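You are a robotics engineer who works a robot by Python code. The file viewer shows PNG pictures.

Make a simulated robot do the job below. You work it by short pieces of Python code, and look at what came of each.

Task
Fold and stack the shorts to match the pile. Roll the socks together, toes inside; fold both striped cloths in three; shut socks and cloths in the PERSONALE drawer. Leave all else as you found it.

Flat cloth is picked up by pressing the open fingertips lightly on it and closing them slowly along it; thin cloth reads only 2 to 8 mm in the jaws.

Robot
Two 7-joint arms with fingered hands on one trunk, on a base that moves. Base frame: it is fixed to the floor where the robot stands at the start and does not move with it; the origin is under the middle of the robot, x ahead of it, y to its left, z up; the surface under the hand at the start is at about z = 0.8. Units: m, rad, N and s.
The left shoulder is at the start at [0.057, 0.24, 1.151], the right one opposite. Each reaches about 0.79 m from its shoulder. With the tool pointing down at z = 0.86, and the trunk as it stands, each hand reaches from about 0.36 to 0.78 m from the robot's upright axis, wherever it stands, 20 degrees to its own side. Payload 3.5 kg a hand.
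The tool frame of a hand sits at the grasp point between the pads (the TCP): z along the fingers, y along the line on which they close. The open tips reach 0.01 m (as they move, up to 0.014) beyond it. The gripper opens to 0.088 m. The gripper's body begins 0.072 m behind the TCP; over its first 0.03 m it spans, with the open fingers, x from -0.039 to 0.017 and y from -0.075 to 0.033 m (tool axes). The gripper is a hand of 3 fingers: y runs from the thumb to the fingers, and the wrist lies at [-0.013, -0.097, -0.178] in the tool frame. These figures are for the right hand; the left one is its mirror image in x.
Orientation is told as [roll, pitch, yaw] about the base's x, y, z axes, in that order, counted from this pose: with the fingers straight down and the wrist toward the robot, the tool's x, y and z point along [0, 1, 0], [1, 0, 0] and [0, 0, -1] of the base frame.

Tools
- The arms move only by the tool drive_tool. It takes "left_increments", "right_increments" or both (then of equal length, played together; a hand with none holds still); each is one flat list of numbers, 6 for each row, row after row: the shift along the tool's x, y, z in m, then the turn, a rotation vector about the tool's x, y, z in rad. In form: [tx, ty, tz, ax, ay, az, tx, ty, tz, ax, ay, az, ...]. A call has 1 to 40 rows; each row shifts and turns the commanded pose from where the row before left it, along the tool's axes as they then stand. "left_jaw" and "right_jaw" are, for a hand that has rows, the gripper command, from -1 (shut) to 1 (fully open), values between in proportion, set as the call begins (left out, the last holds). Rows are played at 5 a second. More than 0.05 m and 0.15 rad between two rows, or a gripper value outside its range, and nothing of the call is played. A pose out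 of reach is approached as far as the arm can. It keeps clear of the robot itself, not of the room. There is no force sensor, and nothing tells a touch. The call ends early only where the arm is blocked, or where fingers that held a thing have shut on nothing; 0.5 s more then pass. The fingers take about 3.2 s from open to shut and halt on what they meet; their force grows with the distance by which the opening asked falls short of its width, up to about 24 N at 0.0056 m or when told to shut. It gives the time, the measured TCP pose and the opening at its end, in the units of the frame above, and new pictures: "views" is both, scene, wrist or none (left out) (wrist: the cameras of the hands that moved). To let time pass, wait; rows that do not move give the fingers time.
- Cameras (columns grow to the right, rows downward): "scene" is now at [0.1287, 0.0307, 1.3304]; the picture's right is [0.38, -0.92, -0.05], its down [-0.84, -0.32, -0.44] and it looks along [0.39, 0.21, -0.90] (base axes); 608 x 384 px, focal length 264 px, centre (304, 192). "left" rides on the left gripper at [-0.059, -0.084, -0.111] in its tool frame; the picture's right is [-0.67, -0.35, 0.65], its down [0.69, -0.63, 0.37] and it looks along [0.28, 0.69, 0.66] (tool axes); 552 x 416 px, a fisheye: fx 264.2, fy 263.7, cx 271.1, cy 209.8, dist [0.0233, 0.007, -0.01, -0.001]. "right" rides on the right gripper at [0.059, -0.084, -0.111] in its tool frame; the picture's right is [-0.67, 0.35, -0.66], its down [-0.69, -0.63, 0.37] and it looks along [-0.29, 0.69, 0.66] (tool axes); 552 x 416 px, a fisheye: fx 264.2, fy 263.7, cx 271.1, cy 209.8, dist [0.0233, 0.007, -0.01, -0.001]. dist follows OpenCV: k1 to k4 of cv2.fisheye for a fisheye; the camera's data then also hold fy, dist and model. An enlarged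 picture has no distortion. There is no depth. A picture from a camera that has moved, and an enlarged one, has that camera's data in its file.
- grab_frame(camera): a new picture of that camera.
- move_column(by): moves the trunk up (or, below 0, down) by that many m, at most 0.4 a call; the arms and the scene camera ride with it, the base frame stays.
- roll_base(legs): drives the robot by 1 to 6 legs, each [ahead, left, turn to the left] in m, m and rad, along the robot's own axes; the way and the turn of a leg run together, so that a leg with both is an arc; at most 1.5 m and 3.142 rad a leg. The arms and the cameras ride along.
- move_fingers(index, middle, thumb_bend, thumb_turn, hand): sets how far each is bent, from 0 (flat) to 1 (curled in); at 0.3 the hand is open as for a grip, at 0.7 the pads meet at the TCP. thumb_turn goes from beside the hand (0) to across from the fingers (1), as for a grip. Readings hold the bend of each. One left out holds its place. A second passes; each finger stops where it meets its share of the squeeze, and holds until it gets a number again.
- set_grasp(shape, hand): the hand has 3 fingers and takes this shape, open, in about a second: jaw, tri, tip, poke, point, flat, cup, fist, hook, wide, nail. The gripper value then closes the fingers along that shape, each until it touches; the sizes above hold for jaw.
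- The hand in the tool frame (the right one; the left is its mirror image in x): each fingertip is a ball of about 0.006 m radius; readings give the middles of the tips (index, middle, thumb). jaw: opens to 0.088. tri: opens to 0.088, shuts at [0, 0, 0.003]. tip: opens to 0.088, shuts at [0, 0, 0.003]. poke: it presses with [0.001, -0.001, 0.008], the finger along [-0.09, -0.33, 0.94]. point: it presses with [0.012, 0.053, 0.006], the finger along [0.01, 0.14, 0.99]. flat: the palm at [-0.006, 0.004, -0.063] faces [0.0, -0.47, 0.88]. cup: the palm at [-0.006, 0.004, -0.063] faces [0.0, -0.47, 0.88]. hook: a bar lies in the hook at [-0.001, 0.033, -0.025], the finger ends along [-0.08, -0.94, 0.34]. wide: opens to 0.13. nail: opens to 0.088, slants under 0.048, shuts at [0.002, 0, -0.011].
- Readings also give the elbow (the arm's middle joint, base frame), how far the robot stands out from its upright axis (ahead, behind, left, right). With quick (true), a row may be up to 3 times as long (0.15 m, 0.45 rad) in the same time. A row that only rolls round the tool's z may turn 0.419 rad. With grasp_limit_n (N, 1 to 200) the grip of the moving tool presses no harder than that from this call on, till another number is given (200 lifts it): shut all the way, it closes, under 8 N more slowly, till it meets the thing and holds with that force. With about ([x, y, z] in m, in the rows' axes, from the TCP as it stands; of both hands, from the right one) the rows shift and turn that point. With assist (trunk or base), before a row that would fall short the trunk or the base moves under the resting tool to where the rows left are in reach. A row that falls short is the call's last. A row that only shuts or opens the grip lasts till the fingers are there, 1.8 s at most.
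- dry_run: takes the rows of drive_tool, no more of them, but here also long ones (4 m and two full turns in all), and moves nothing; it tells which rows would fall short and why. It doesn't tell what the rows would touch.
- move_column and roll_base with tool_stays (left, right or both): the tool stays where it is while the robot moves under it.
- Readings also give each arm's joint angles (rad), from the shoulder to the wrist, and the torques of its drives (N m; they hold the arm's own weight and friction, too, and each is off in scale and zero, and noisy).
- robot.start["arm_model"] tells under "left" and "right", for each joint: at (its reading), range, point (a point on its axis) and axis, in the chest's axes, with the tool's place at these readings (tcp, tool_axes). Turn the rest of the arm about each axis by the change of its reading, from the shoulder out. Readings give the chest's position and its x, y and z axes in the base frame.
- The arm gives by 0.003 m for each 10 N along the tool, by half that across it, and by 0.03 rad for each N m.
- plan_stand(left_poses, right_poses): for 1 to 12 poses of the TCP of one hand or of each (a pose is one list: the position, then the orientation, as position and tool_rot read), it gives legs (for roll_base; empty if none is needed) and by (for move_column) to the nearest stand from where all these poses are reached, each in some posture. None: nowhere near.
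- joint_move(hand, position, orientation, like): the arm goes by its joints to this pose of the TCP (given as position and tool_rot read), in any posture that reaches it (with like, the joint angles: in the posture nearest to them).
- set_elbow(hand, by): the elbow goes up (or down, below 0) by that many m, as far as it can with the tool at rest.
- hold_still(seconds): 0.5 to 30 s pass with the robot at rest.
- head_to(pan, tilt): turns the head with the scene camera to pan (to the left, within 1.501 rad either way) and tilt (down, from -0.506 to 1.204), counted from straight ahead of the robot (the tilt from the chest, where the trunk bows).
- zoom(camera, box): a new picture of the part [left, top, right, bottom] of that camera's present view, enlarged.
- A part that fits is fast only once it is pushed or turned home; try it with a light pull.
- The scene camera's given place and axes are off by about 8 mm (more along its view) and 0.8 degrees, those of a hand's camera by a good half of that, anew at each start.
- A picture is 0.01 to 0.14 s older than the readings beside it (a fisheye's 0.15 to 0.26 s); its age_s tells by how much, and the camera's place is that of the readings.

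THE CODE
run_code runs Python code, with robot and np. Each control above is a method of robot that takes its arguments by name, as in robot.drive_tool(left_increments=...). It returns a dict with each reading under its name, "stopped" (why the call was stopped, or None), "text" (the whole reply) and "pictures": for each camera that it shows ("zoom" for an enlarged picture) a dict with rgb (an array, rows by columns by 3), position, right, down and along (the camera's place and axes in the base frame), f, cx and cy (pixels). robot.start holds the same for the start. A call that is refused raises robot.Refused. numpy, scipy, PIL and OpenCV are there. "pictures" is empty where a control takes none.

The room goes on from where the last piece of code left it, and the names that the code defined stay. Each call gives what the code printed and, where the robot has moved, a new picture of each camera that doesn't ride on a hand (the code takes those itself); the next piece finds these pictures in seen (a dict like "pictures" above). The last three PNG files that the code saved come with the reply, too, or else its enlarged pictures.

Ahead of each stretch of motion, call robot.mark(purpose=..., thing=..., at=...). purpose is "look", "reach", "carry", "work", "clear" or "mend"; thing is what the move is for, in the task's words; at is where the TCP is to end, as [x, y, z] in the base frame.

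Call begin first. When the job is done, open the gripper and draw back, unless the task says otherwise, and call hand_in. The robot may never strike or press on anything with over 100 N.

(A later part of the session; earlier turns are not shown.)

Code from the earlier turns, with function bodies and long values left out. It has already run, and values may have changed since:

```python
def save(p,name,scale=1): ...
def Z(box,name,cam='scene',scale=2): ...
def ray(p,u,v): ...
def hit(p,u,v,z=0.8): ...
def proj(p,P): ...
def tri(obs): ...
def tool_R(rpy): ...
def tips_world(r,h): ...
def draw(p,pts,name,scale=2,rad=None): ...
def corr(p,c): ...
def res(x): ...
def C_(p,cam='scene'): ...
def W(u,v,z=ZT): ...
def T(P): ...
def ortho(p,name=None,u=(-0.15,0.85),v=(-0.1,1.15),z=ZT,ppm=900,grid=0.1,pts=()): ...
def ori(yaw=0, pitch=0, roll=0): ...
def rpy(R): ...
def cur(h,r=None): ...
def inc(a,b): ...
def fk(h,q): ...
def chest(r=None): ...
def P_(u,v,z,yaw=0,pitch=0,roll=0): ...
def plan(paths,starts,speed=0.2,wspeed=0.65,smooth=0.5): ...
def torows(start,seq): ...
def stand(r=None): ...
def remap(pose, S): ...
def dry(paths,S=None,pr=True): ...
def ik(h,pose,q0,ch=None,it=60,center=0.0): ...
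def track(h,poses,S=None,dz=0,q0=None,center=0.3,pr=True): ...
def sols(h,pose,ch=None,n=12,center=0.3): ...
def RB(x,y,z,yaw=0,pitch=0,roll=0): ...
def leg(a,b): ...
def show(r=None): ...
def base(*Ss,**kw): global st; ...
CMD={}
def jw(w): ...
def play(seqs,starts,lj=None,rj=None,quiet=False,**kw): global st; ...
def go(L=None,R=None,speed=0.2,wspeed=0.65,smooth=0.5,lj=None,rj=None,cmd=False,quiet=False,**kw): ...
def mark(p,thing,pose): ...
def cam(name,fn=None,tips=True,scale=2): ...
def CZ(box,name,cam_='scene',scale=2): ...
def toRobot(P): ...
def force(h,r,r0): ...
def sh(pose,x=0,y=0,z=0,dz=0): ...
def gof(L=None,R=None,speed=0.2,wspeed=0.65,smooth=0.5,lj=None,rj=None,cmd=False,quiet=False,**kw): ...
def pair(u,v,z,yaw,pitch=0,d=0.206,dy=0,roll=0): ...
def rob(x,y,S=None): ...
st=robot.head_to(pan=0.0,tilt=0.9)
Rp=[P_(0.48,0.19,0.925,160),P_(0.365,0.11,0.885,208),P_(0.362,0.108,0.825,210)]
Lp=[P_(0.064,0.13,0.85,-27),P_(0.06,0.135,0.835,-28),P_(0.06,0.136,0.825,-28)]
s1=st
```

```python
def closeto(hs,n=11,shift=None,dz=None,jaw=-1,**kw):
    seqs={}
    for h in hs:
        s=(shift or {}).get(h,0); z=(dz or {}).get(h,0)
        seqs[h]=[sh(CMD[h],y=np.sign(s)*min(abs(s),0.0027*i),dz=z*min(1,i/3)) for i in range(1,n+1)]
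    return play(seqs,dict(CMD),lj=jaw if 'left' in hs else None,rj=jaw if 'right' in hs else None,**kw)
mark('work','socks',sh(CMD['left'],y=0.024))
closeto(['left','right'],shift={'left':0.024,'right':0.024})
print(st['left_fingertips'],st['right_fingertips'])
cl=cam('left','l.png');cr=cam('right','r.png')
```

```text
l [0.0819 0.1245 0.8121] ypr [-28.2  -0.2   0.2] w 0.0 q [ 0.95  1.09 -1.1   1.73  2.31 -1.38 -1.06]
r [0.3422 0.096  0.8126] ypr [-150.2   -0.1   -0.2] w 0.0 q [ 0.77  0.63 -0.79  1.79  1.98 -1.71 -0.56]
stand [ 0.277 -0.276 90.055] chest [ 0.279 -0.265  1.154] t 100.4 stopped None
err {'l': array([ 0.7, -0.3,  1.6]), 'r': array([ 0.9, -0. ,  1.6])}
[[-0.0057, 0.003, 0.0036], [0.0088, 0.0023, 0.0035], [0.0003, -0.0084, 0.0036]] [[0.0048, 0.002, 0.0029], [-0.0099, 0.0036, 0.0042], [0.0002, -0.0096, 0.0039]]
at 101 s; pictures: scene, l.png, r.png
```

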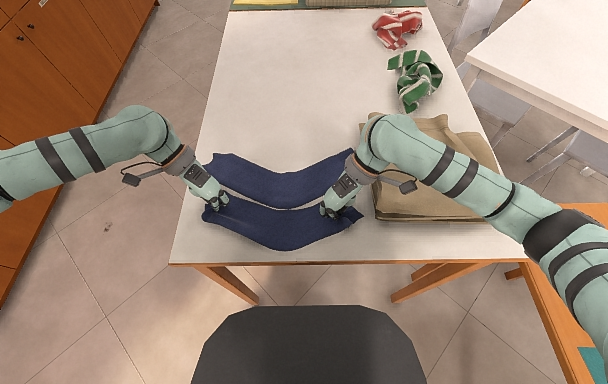

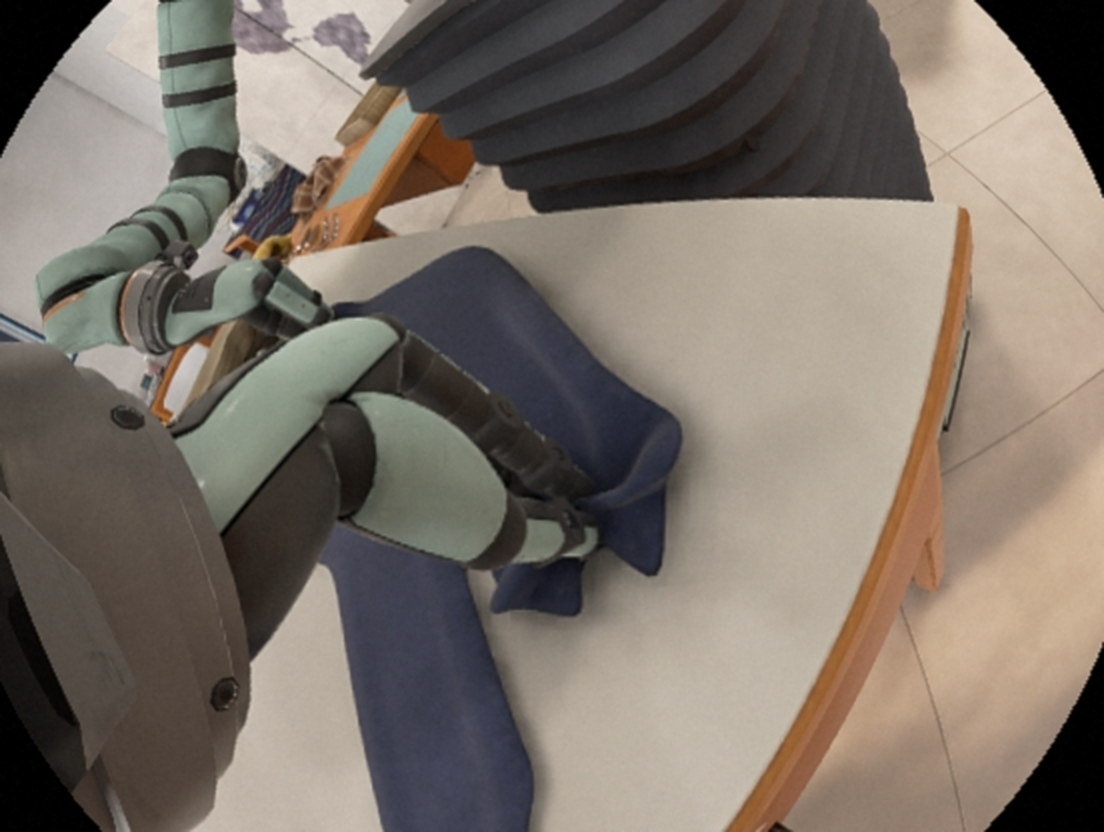

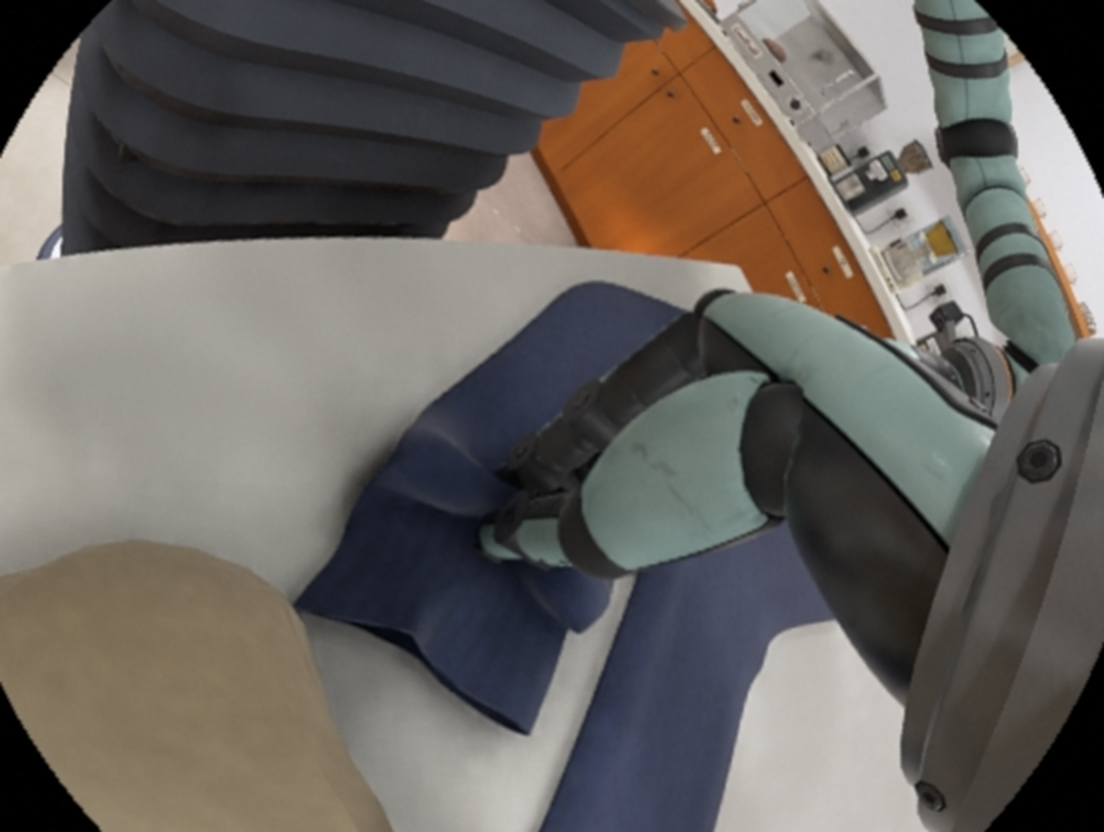

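```python
mark('carry','socks',P_(0.082,0.235,0.83))
gof([P_(0.082,0.127,0.87,-28),P_(0.082,0.215,0.872,-28),P_(0.082,0.237,0.835,-28)],[P_(0.342,0.098,0.875,210),P_(0.342,0.186,0.877,210),P_(0.342,0.208,0.835,210)],speed=0.12,smooth=0.4)
cl=cam('left','l.png');cr=cam('right','r.png'); zs=CZ([180,120,400,260],'a.png')
```

```text
l [0.081  0.2377 0.8335] ypr [-27.8   0.2  -0.2] w 0.0 q [ 1.16  0.84 -1.09  1.16  2.5  -1.68 -1.14]
r [0.3411 0.2084 0.8328] ypr [-149.5    0.2    0.3] w 0.0 q [ 1.03  0.5  -0.76  1.28  2.15 -1.83 -0.77]
stand [ 0.277 -0.276 90.055] chest [ 0.279 -0.264  1.155] t 103.5 stopped None
err {'l': array([-1. ,  0.7, -1.5]), 'r': array([-0.9,  0.4, -2.2])}
at 104 s; pictures: scene, l.png, r.png, a.png
```

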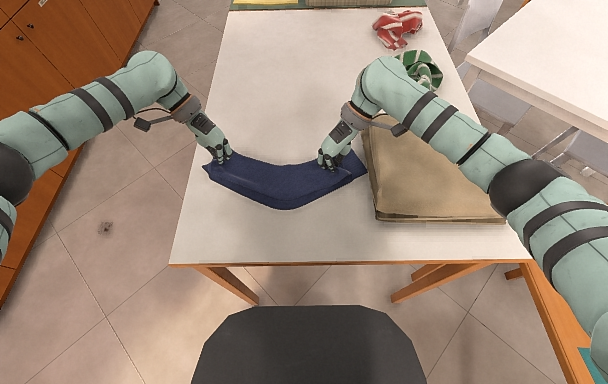

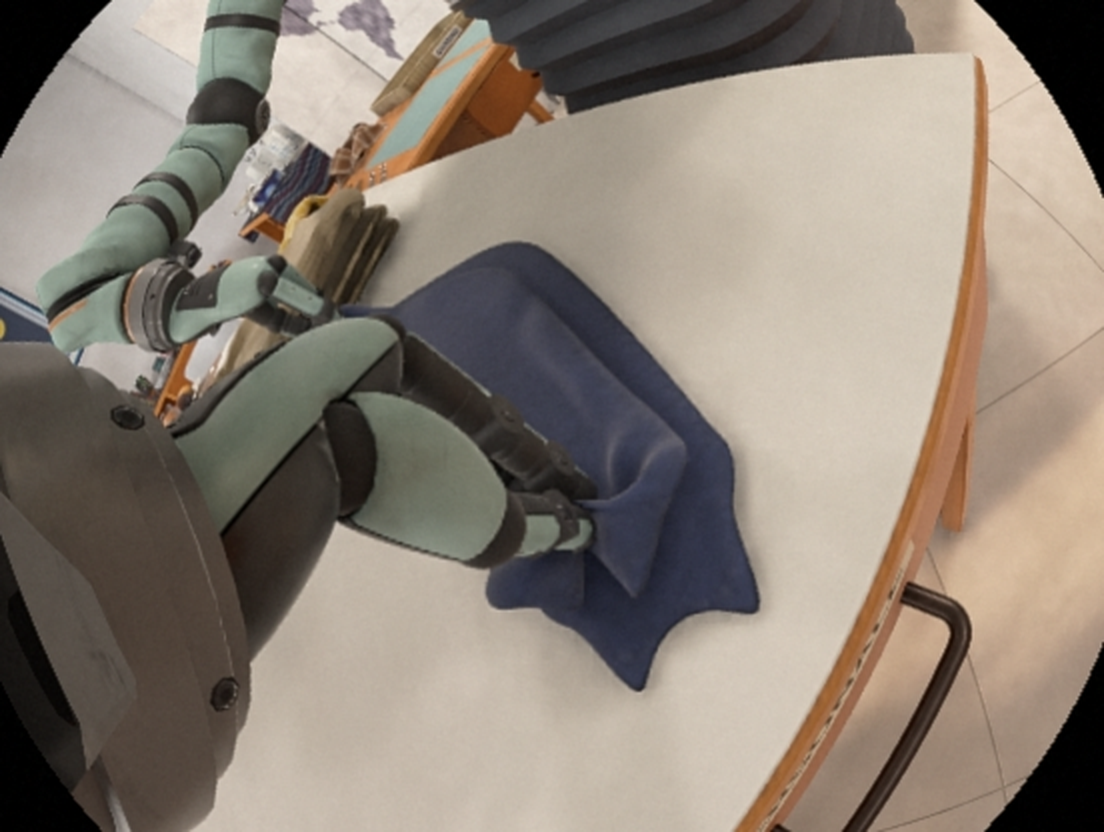

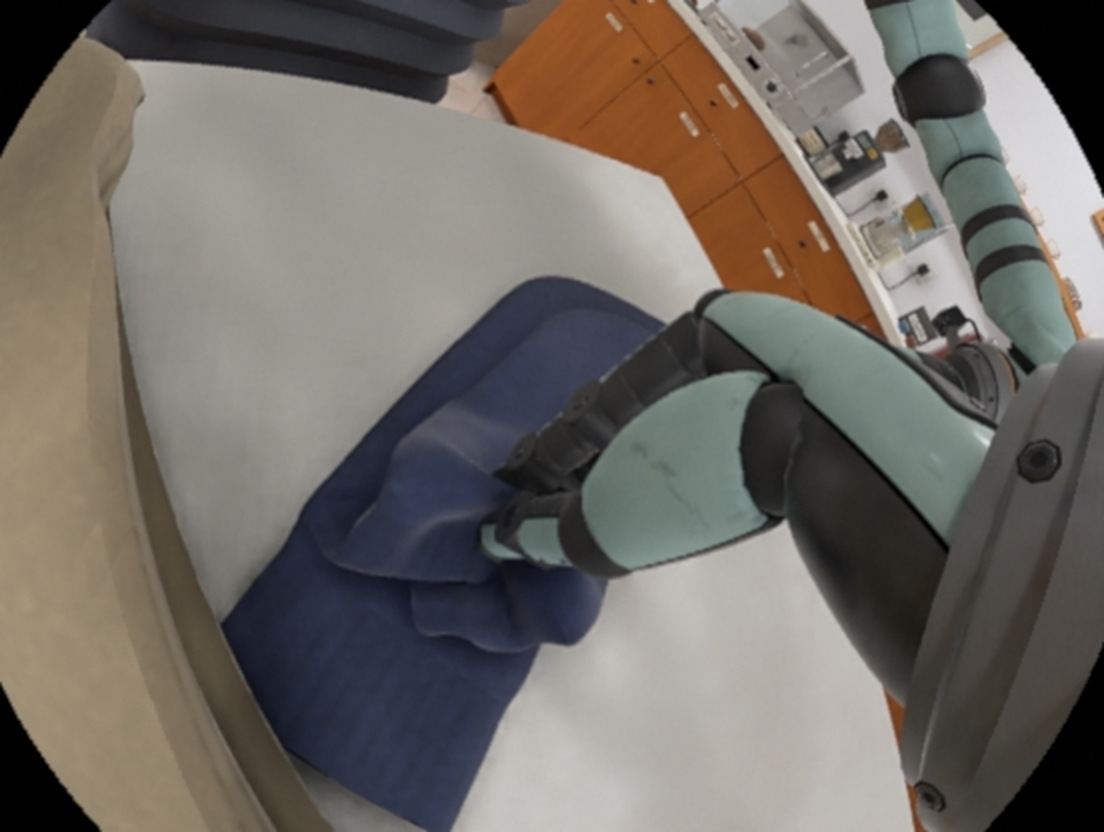

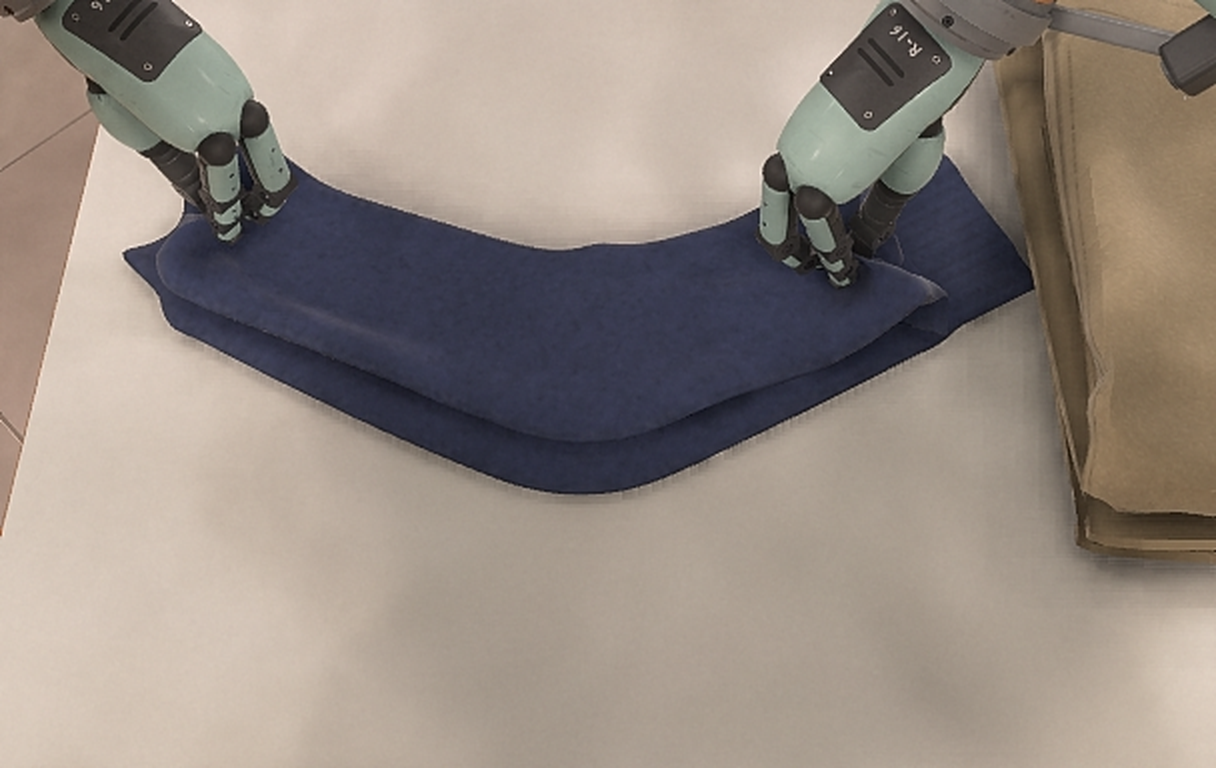

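```python
CZ([140,190,320,370],'a.png','right'); CZ([220,190,400,370],'b.png','left'); CZ([310,135,380,179],'c.png');
```

```text
at 104 s; pictures: a.png, b.png, c.png
```

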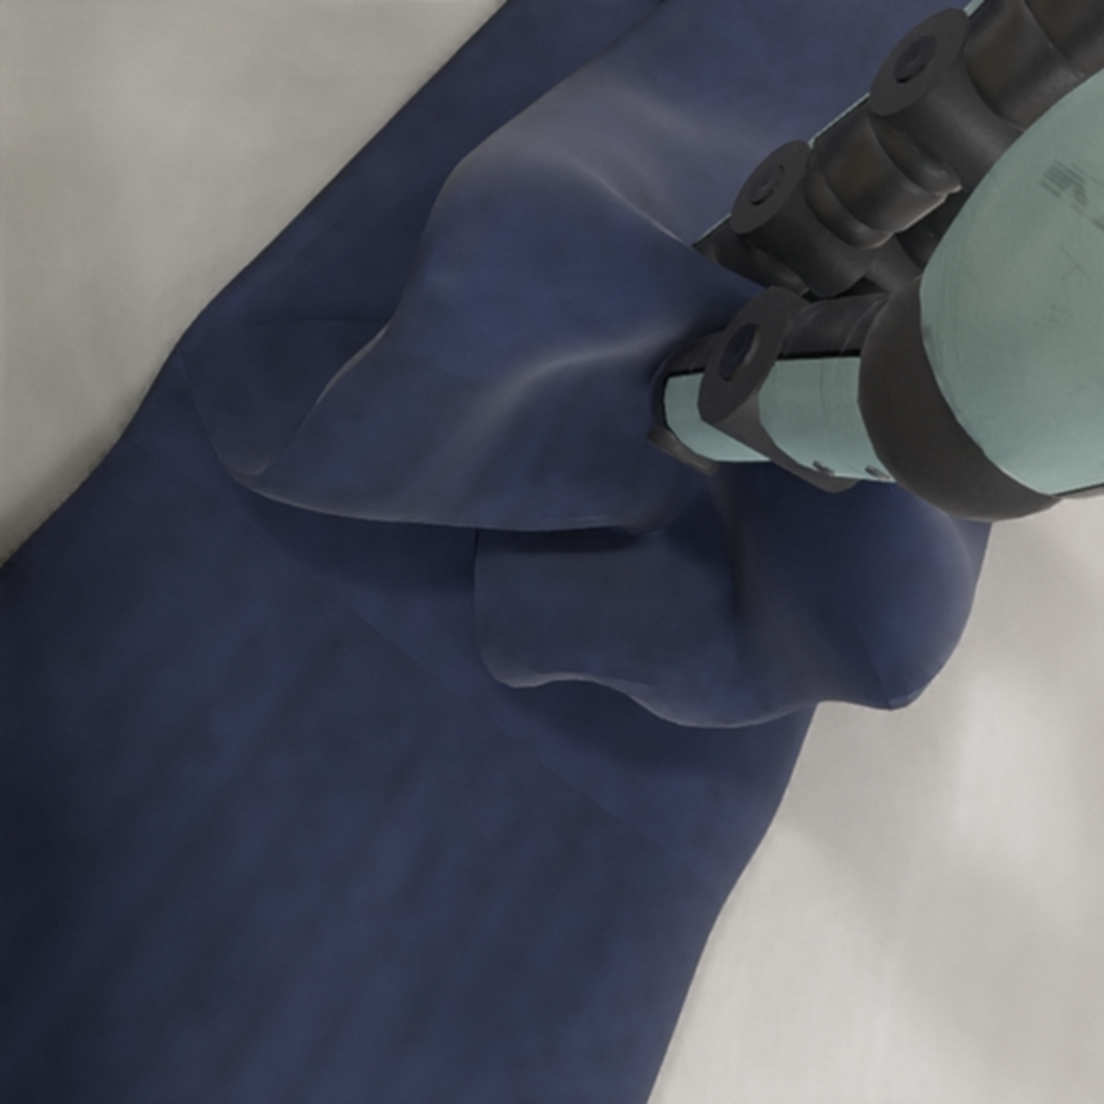

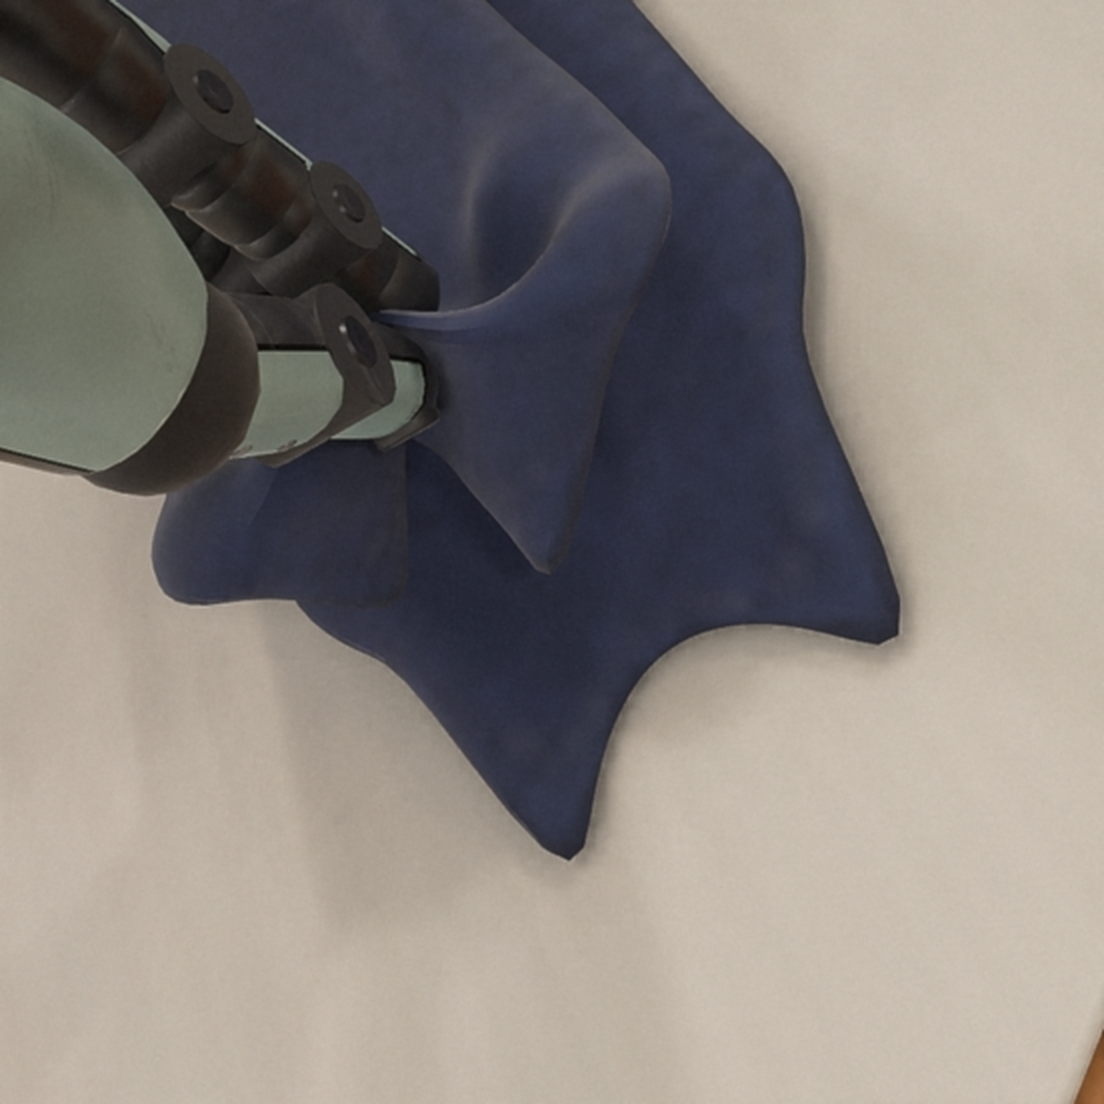

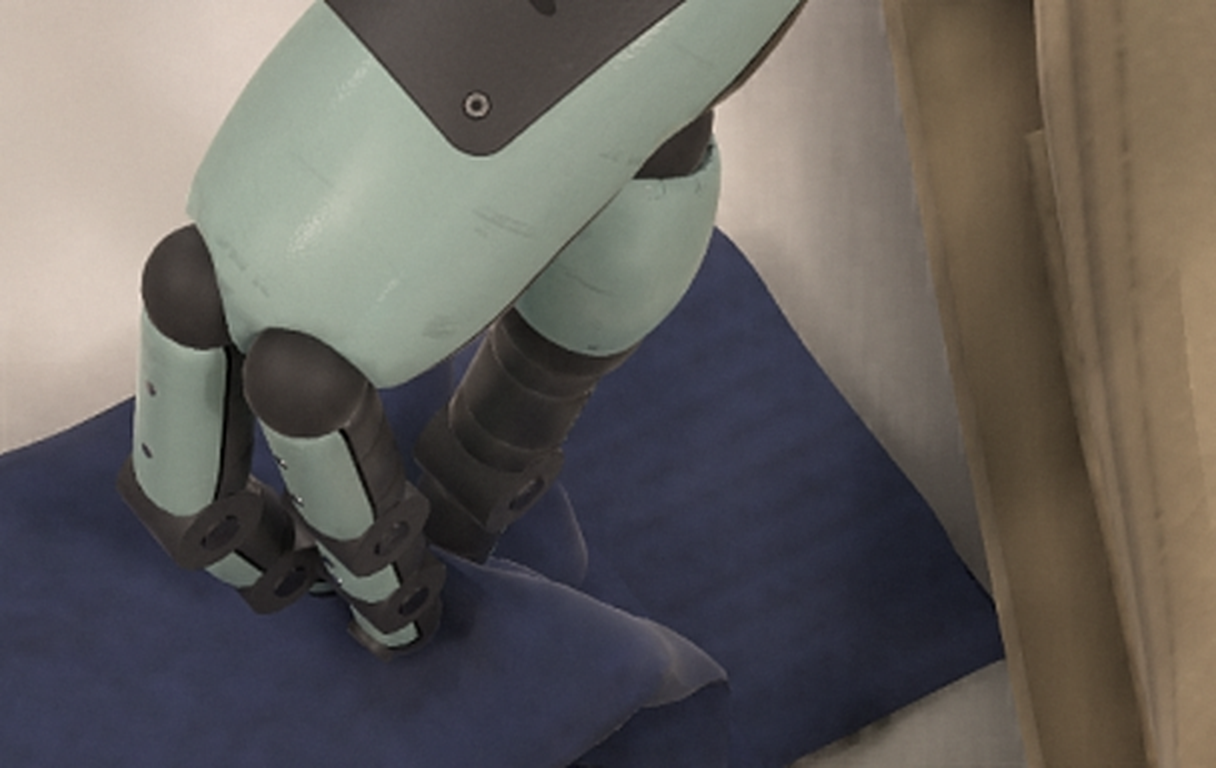

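```python
mark('carry','socks',P_(0.34,0.2,0.822))
gof([P_(0.092,0.226,0.85,-28,-10),P_(0.088,0.226,0.835,-28,-15),P_(0.08,0.228,0.821,-28,-15)],[P_(0.362,0.213,0.872,210,-40),P_(0.356,0.208,0.84,210,-42),P_(0.34,0.199,0.823,210,-35)],speed=0.08,smooth=0.3)
cl=cam('left','l.png');cr=cam('right','r.png'); zs=CZ([180,120,400,260],'a.png')
```

```text
l [0.0804 0.228  0.8206] ypr [-28.1 -14.8   0.1] w 0.0 q [ 1.19  0.89 -1.2   1.4   2.2  -1.52 -0.98]
r [0.3392 0.1994 0.8231] ypr [-150.2  -35.1   -0.2] w 0.0 q [ 1.17  0.46 -1.08  1.5   1.76 -1.92 -0.3 ]
stand [ 0.277 -0.276 90.055] chest [ 0.279 -0.264  1.155] t 106.2 stopped None
err {'l': array([ 0.4,  0. , -0.4]), 'r': array([-0.8,  0.4,  0.1])}
at 106 s; pictures: scene, l.png, r.png, a.png
```

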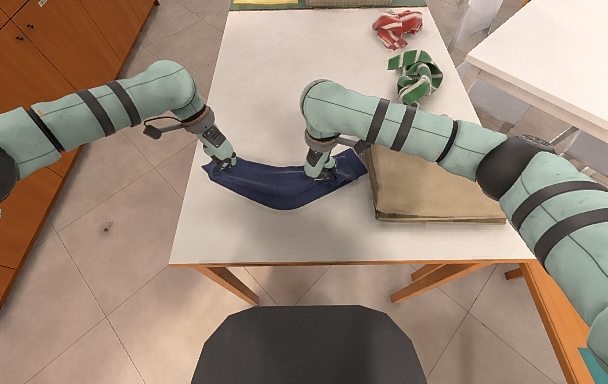

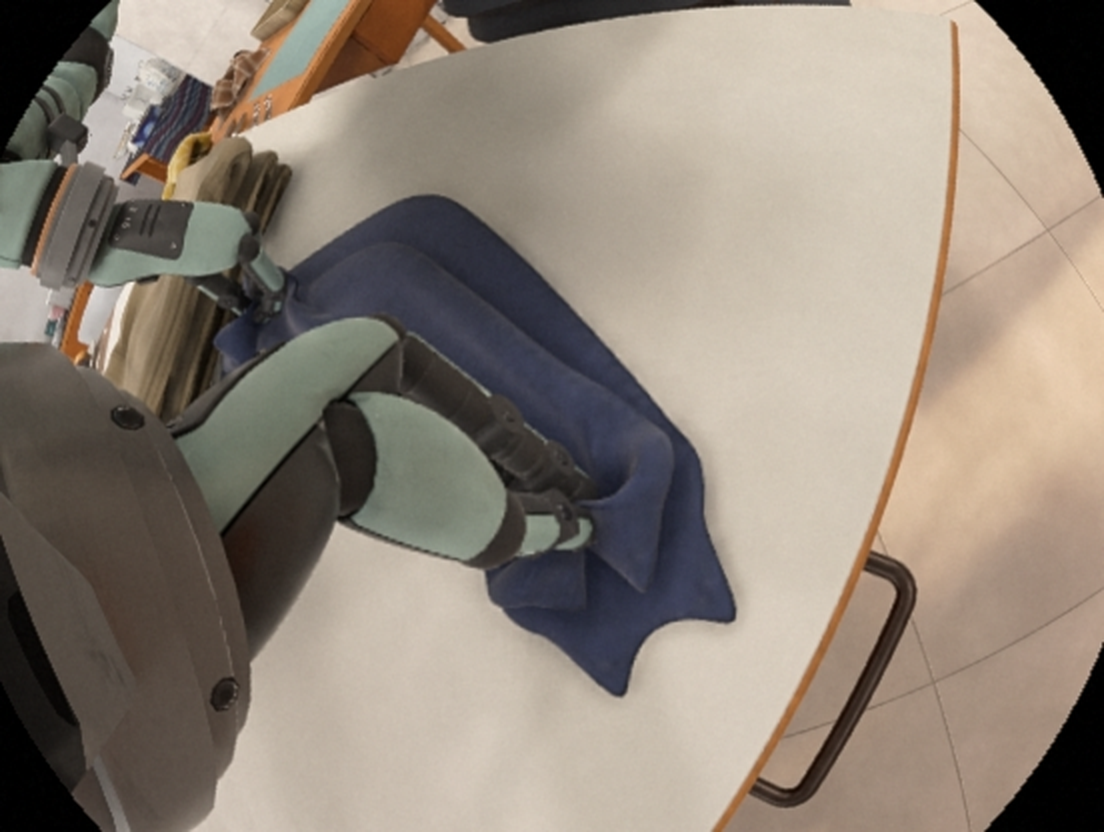

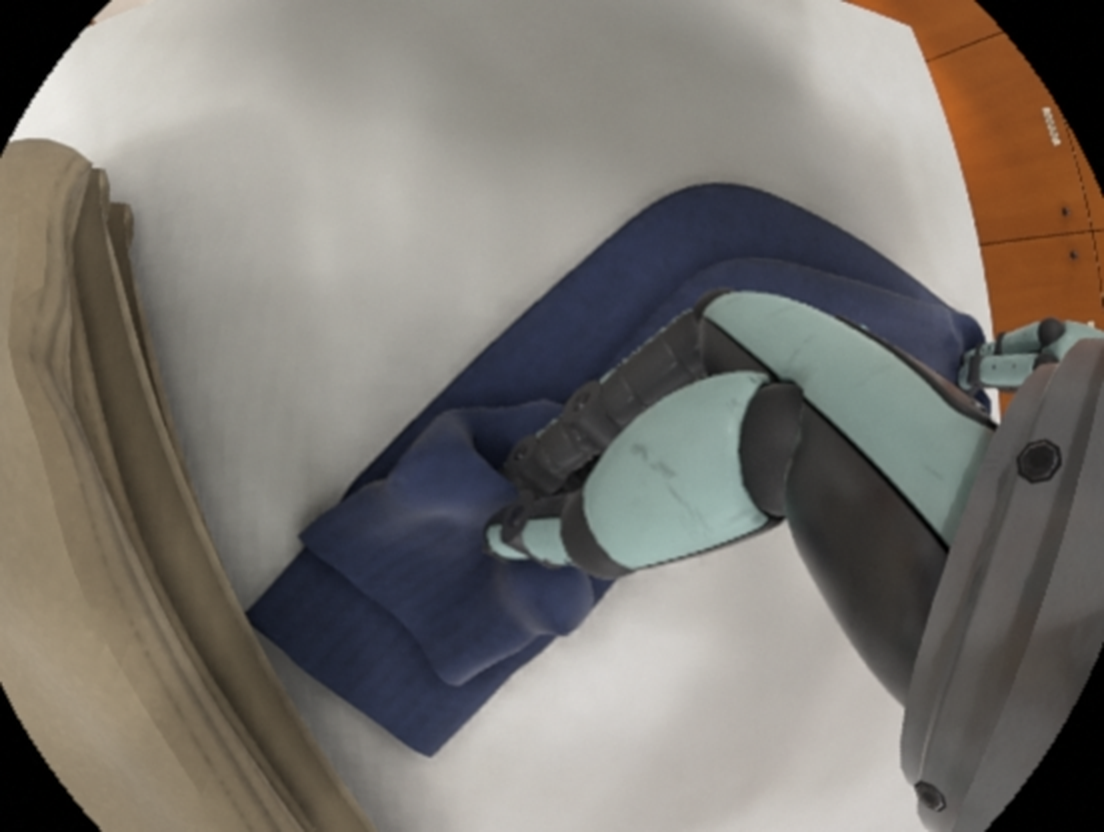

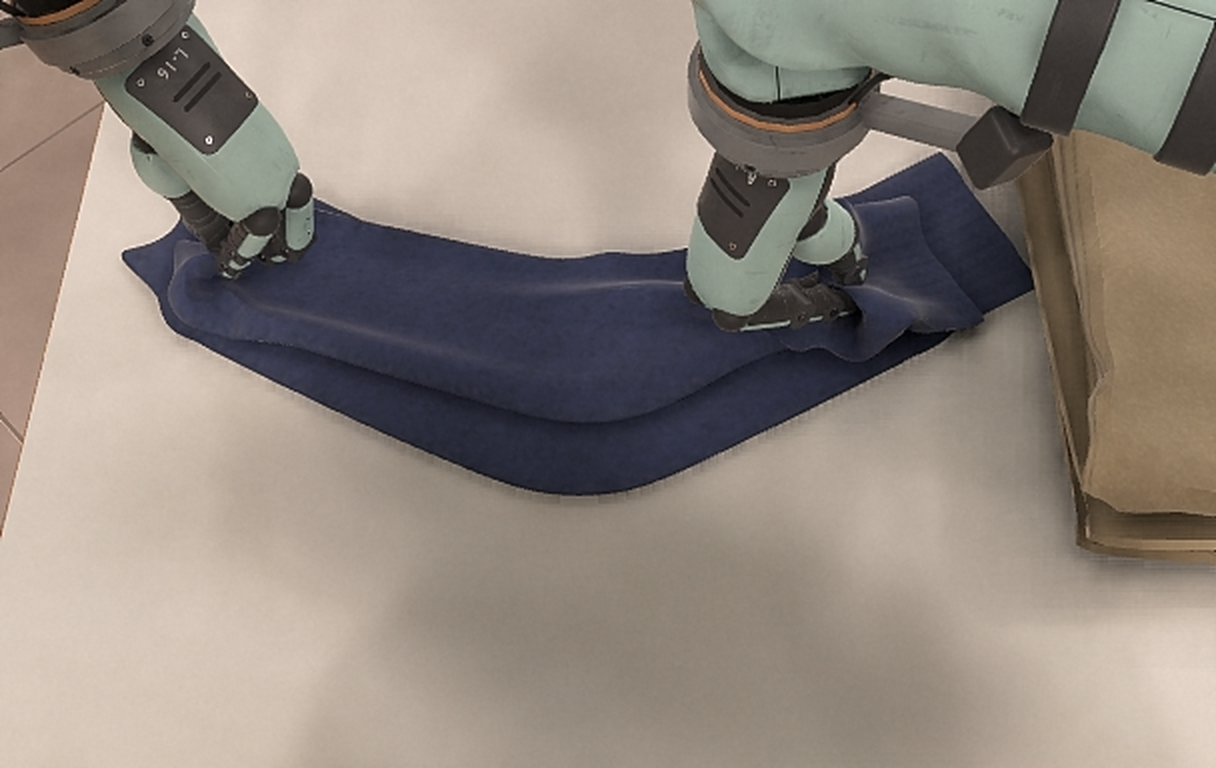

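```python
mark('clear','socks',P_(0.055,0.242,0.84))
sL=plan({'left':[P_(0.08,0.228,0.8165,-28,-3),P_(0.056,0.241,0.816,-28,0)]},{'left':cur('left')},speed=[0.03,0.016],smooth=0.2)['left']
n=len(sL); print(n)
tR=[P_(0.34,0.199,0.818,210,-10),P_(0.36,0.211,0.8175,210,0)]
sR=plan({'right':tR},{'right':cur('right')},speed=[0.03,0.02],smooth=0.2)['right']; sR=(sR+[sR[-1]]*n)[:max(n,len(sR))]; sL=(sL+[sL[-1]]*5)[:len(sR)]
play({'left':sL,'right':sR},{'left':cur('left'),'right':cur('right')},lj=jw(0.055),rj=jw(0.05))
gof([P_(0.055,0.242,0.83,-28,0),P_(0.052,0.243,0.84,-28,0)],[P_(0.355,0.205,0.88,205,0),P_(0.42,0.16,0.94,170,0)],speed=0.15,smooth=0.4)
cl=cam('left','l.png'); zs=CZ([180,120,400,260],'a.png'); ortho(zs,'b.png',z=0.81,u=(-0.05,0.5),v=(0.05,0.35),ppm=2000,grid=0.05);
```

```text
12
l [0.0552 0.2408 0.8165] ypr [-28.2  -0.3   0.2] w 0.0562 q [ 1.13  0.85 -1.09  1.09  2.51 -1.7  -1.23]
r [0.361  0.2111 0.8172] ypr [-150.2   -0.     0.2] w 0.0494 q [ 1.    0.53 -0.76  1.26  2.15 -1.82 -0.83]
stand [ 0.277 -0.276 90.055] chest [ 0.279 -0.264  1.155] t 108.9 stopped None
err {'l': array([-0.8, -0.2,  0.5]), 'r': array([ 1. ,  0.1, -0.3])}
l [0.0529 0.2426 0.8402] ypr [-27.7  -0.1  -0.3] w 0.0562 q [ 1.16  0.88 -1.09  1.12  2.55 -1.74 -1.18]
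r [0.4207 0.1596 0.9399] ypr [-189.9    0.5    0. ] w 0.0494 q [ 0.84  1.   -0.58  2.    1.98 -1.49 -0.  ]
stand [ 0.277 -0.276 90.055] chest [ 0.279 -0.264  1.154] t 111.0 stopped None
err {'l': array([ 0.9, -0.4,  0.2]), 'r': array([ 0.7, -0.4, -0.1])}
at 111 s; pictures: scene, l.png, a.png, b.png
```

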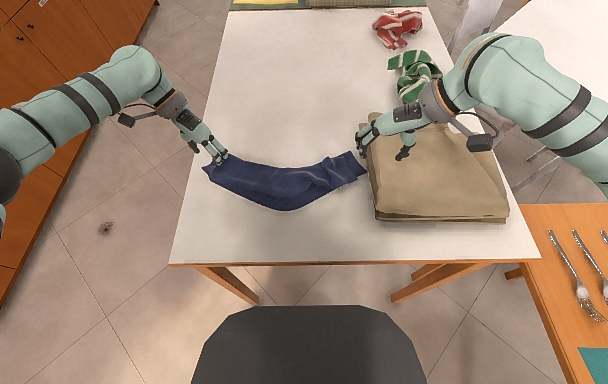

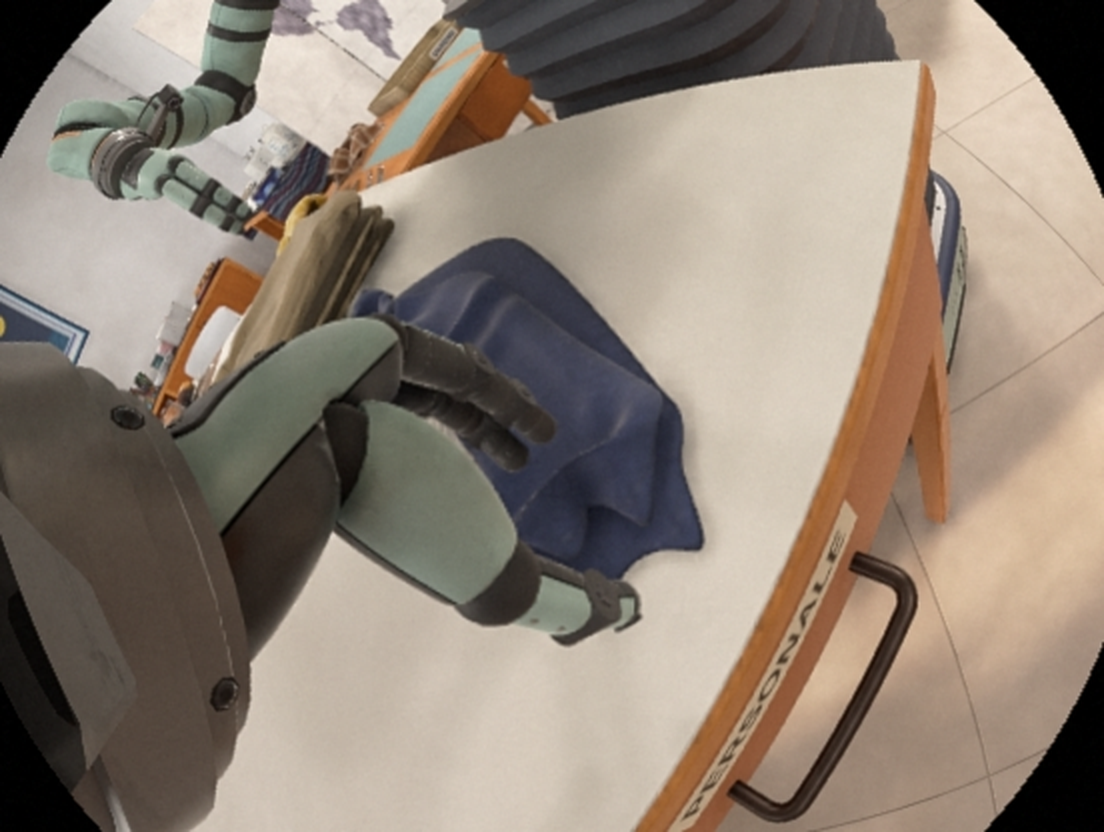

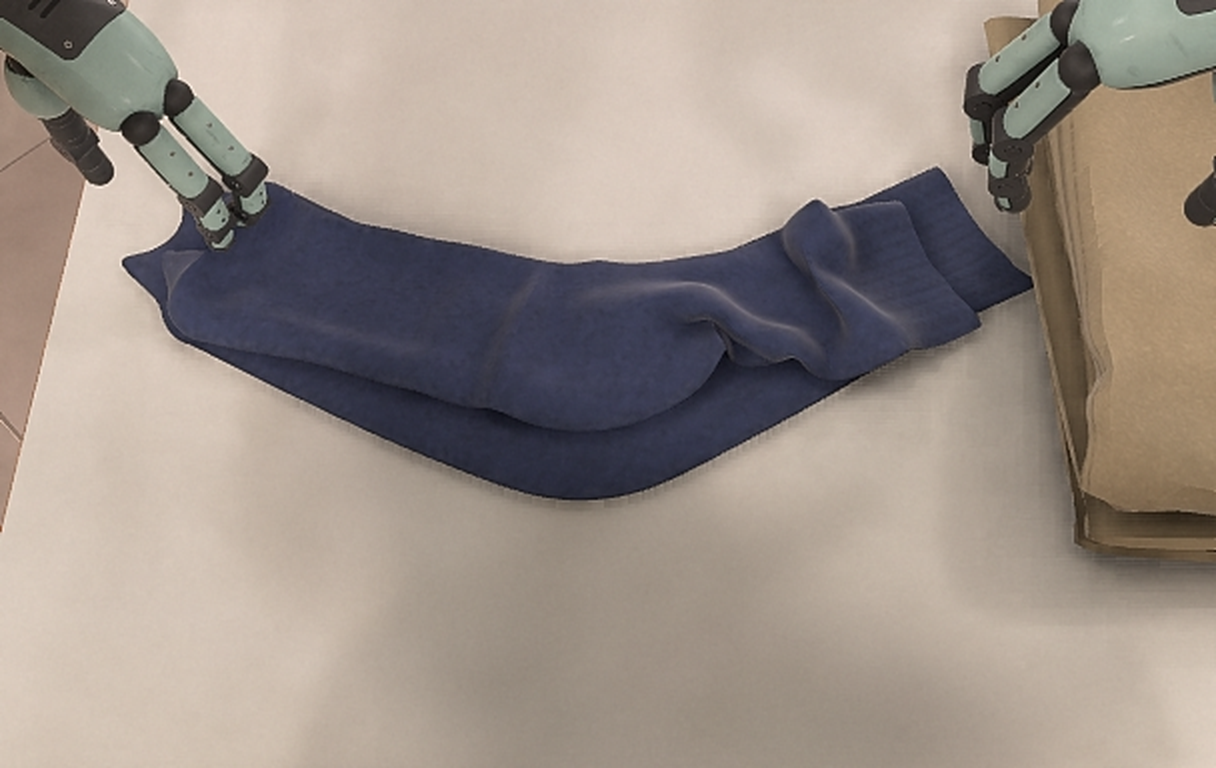

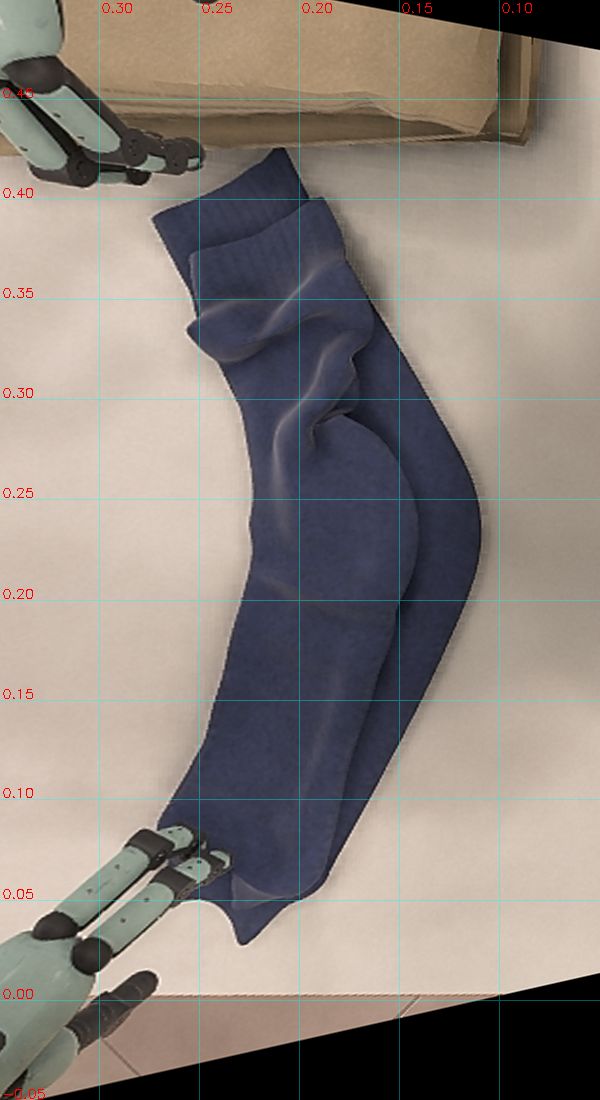

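```python
mark('reach','socks',P_(0.071,0.233,0.812))
gof([P_(0.069,0.234,0.835,-22,4),P_(0.071,0.233,0.824,-22,4)],lj=jw(0.04),speed=0.04,smooth=0.3); s1=st
gof([P_(0.071,0.233,0.8115,-22,4)],speed=0.04,smooth=0.2); print(force('left',st,s1))
cl=cam('left','a.png')
mark('work','socks',sh(CMD['left'],y=0.018))
closeto(['left'],n=9,shift={'left':0.018},dz={'left':-0.001})
print(st['left_fingertips'])
CZ([200,170,400,370],'b.png','left'); zs=CZ([185,135,275,192],'c.png')
```

```text
l [0.0713 0.2333 0.8236] ypr [-22.4   4.1  -0.3] w 0.0396 q [ 1.09  0.87 -1.06  1.15  2.54 -1.63 -1.16]
r [0.4205 0.1598 0.9397] ypr [-189.8    0.5    0.1] w 0.0494 q [ 0.84  1.   -0.58  2.    1.98 -1.49 -0.  ]
stand [ 0.277 -0.276 90.055] chest [ 0.279 -0.264  1.154] t 112.7 stopped None
err {'l': array([ 0.3,  0.3, -0.4])}
l [0.0706 0.2332 0.8131] ypr [-21.8   3.9   0.2] w 0.0398 q [ 1.08  0.86 -1.05  1.14  2.52 -1.61 -1.18]
r [0.4206 0.1597 0.9398] ypr [-189.8    0.5    0.1] w 0.0494 q [ 0.84  1.   -0.58  2.    1.98 -1.49 -0.  ]
stand [ 0.277 -0.276 90.055] chest [ 0.28  -0.264  1.154] t 113.5 stopped None
err {'l': array([-0.4,  0.2,  1.6])}
[1.1644 2.1299 0.318 ]
l [0.0884 0.2261 0.8142] ypr [-21.9   4.    0.2] w 0.0 q [ 1.09  0.87 -1.09  1.2   2.5  -1.54 -1.16]
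r [0.421  0.1594 0.9397] ypr [-189.8    0.6    0.1] w 0.0494 q [ 0.85  1.   -0.58  2.    1.98 -1.49 -0.  ]
stand [ 0.277 -0.276 90.055] chest [ 0.28  -0.265  1.154] t 115.7 stopped None
err {'l': array([ 0.8, -0.2,  2.4])}
[[-0.0059, 0.002, 0.0041], [0.0085, 0.0014, 0.0035], [0.0002, -0.0111, 0.0043]]
at 116 s; pictures: scene, a.png, b.png, c.png
```

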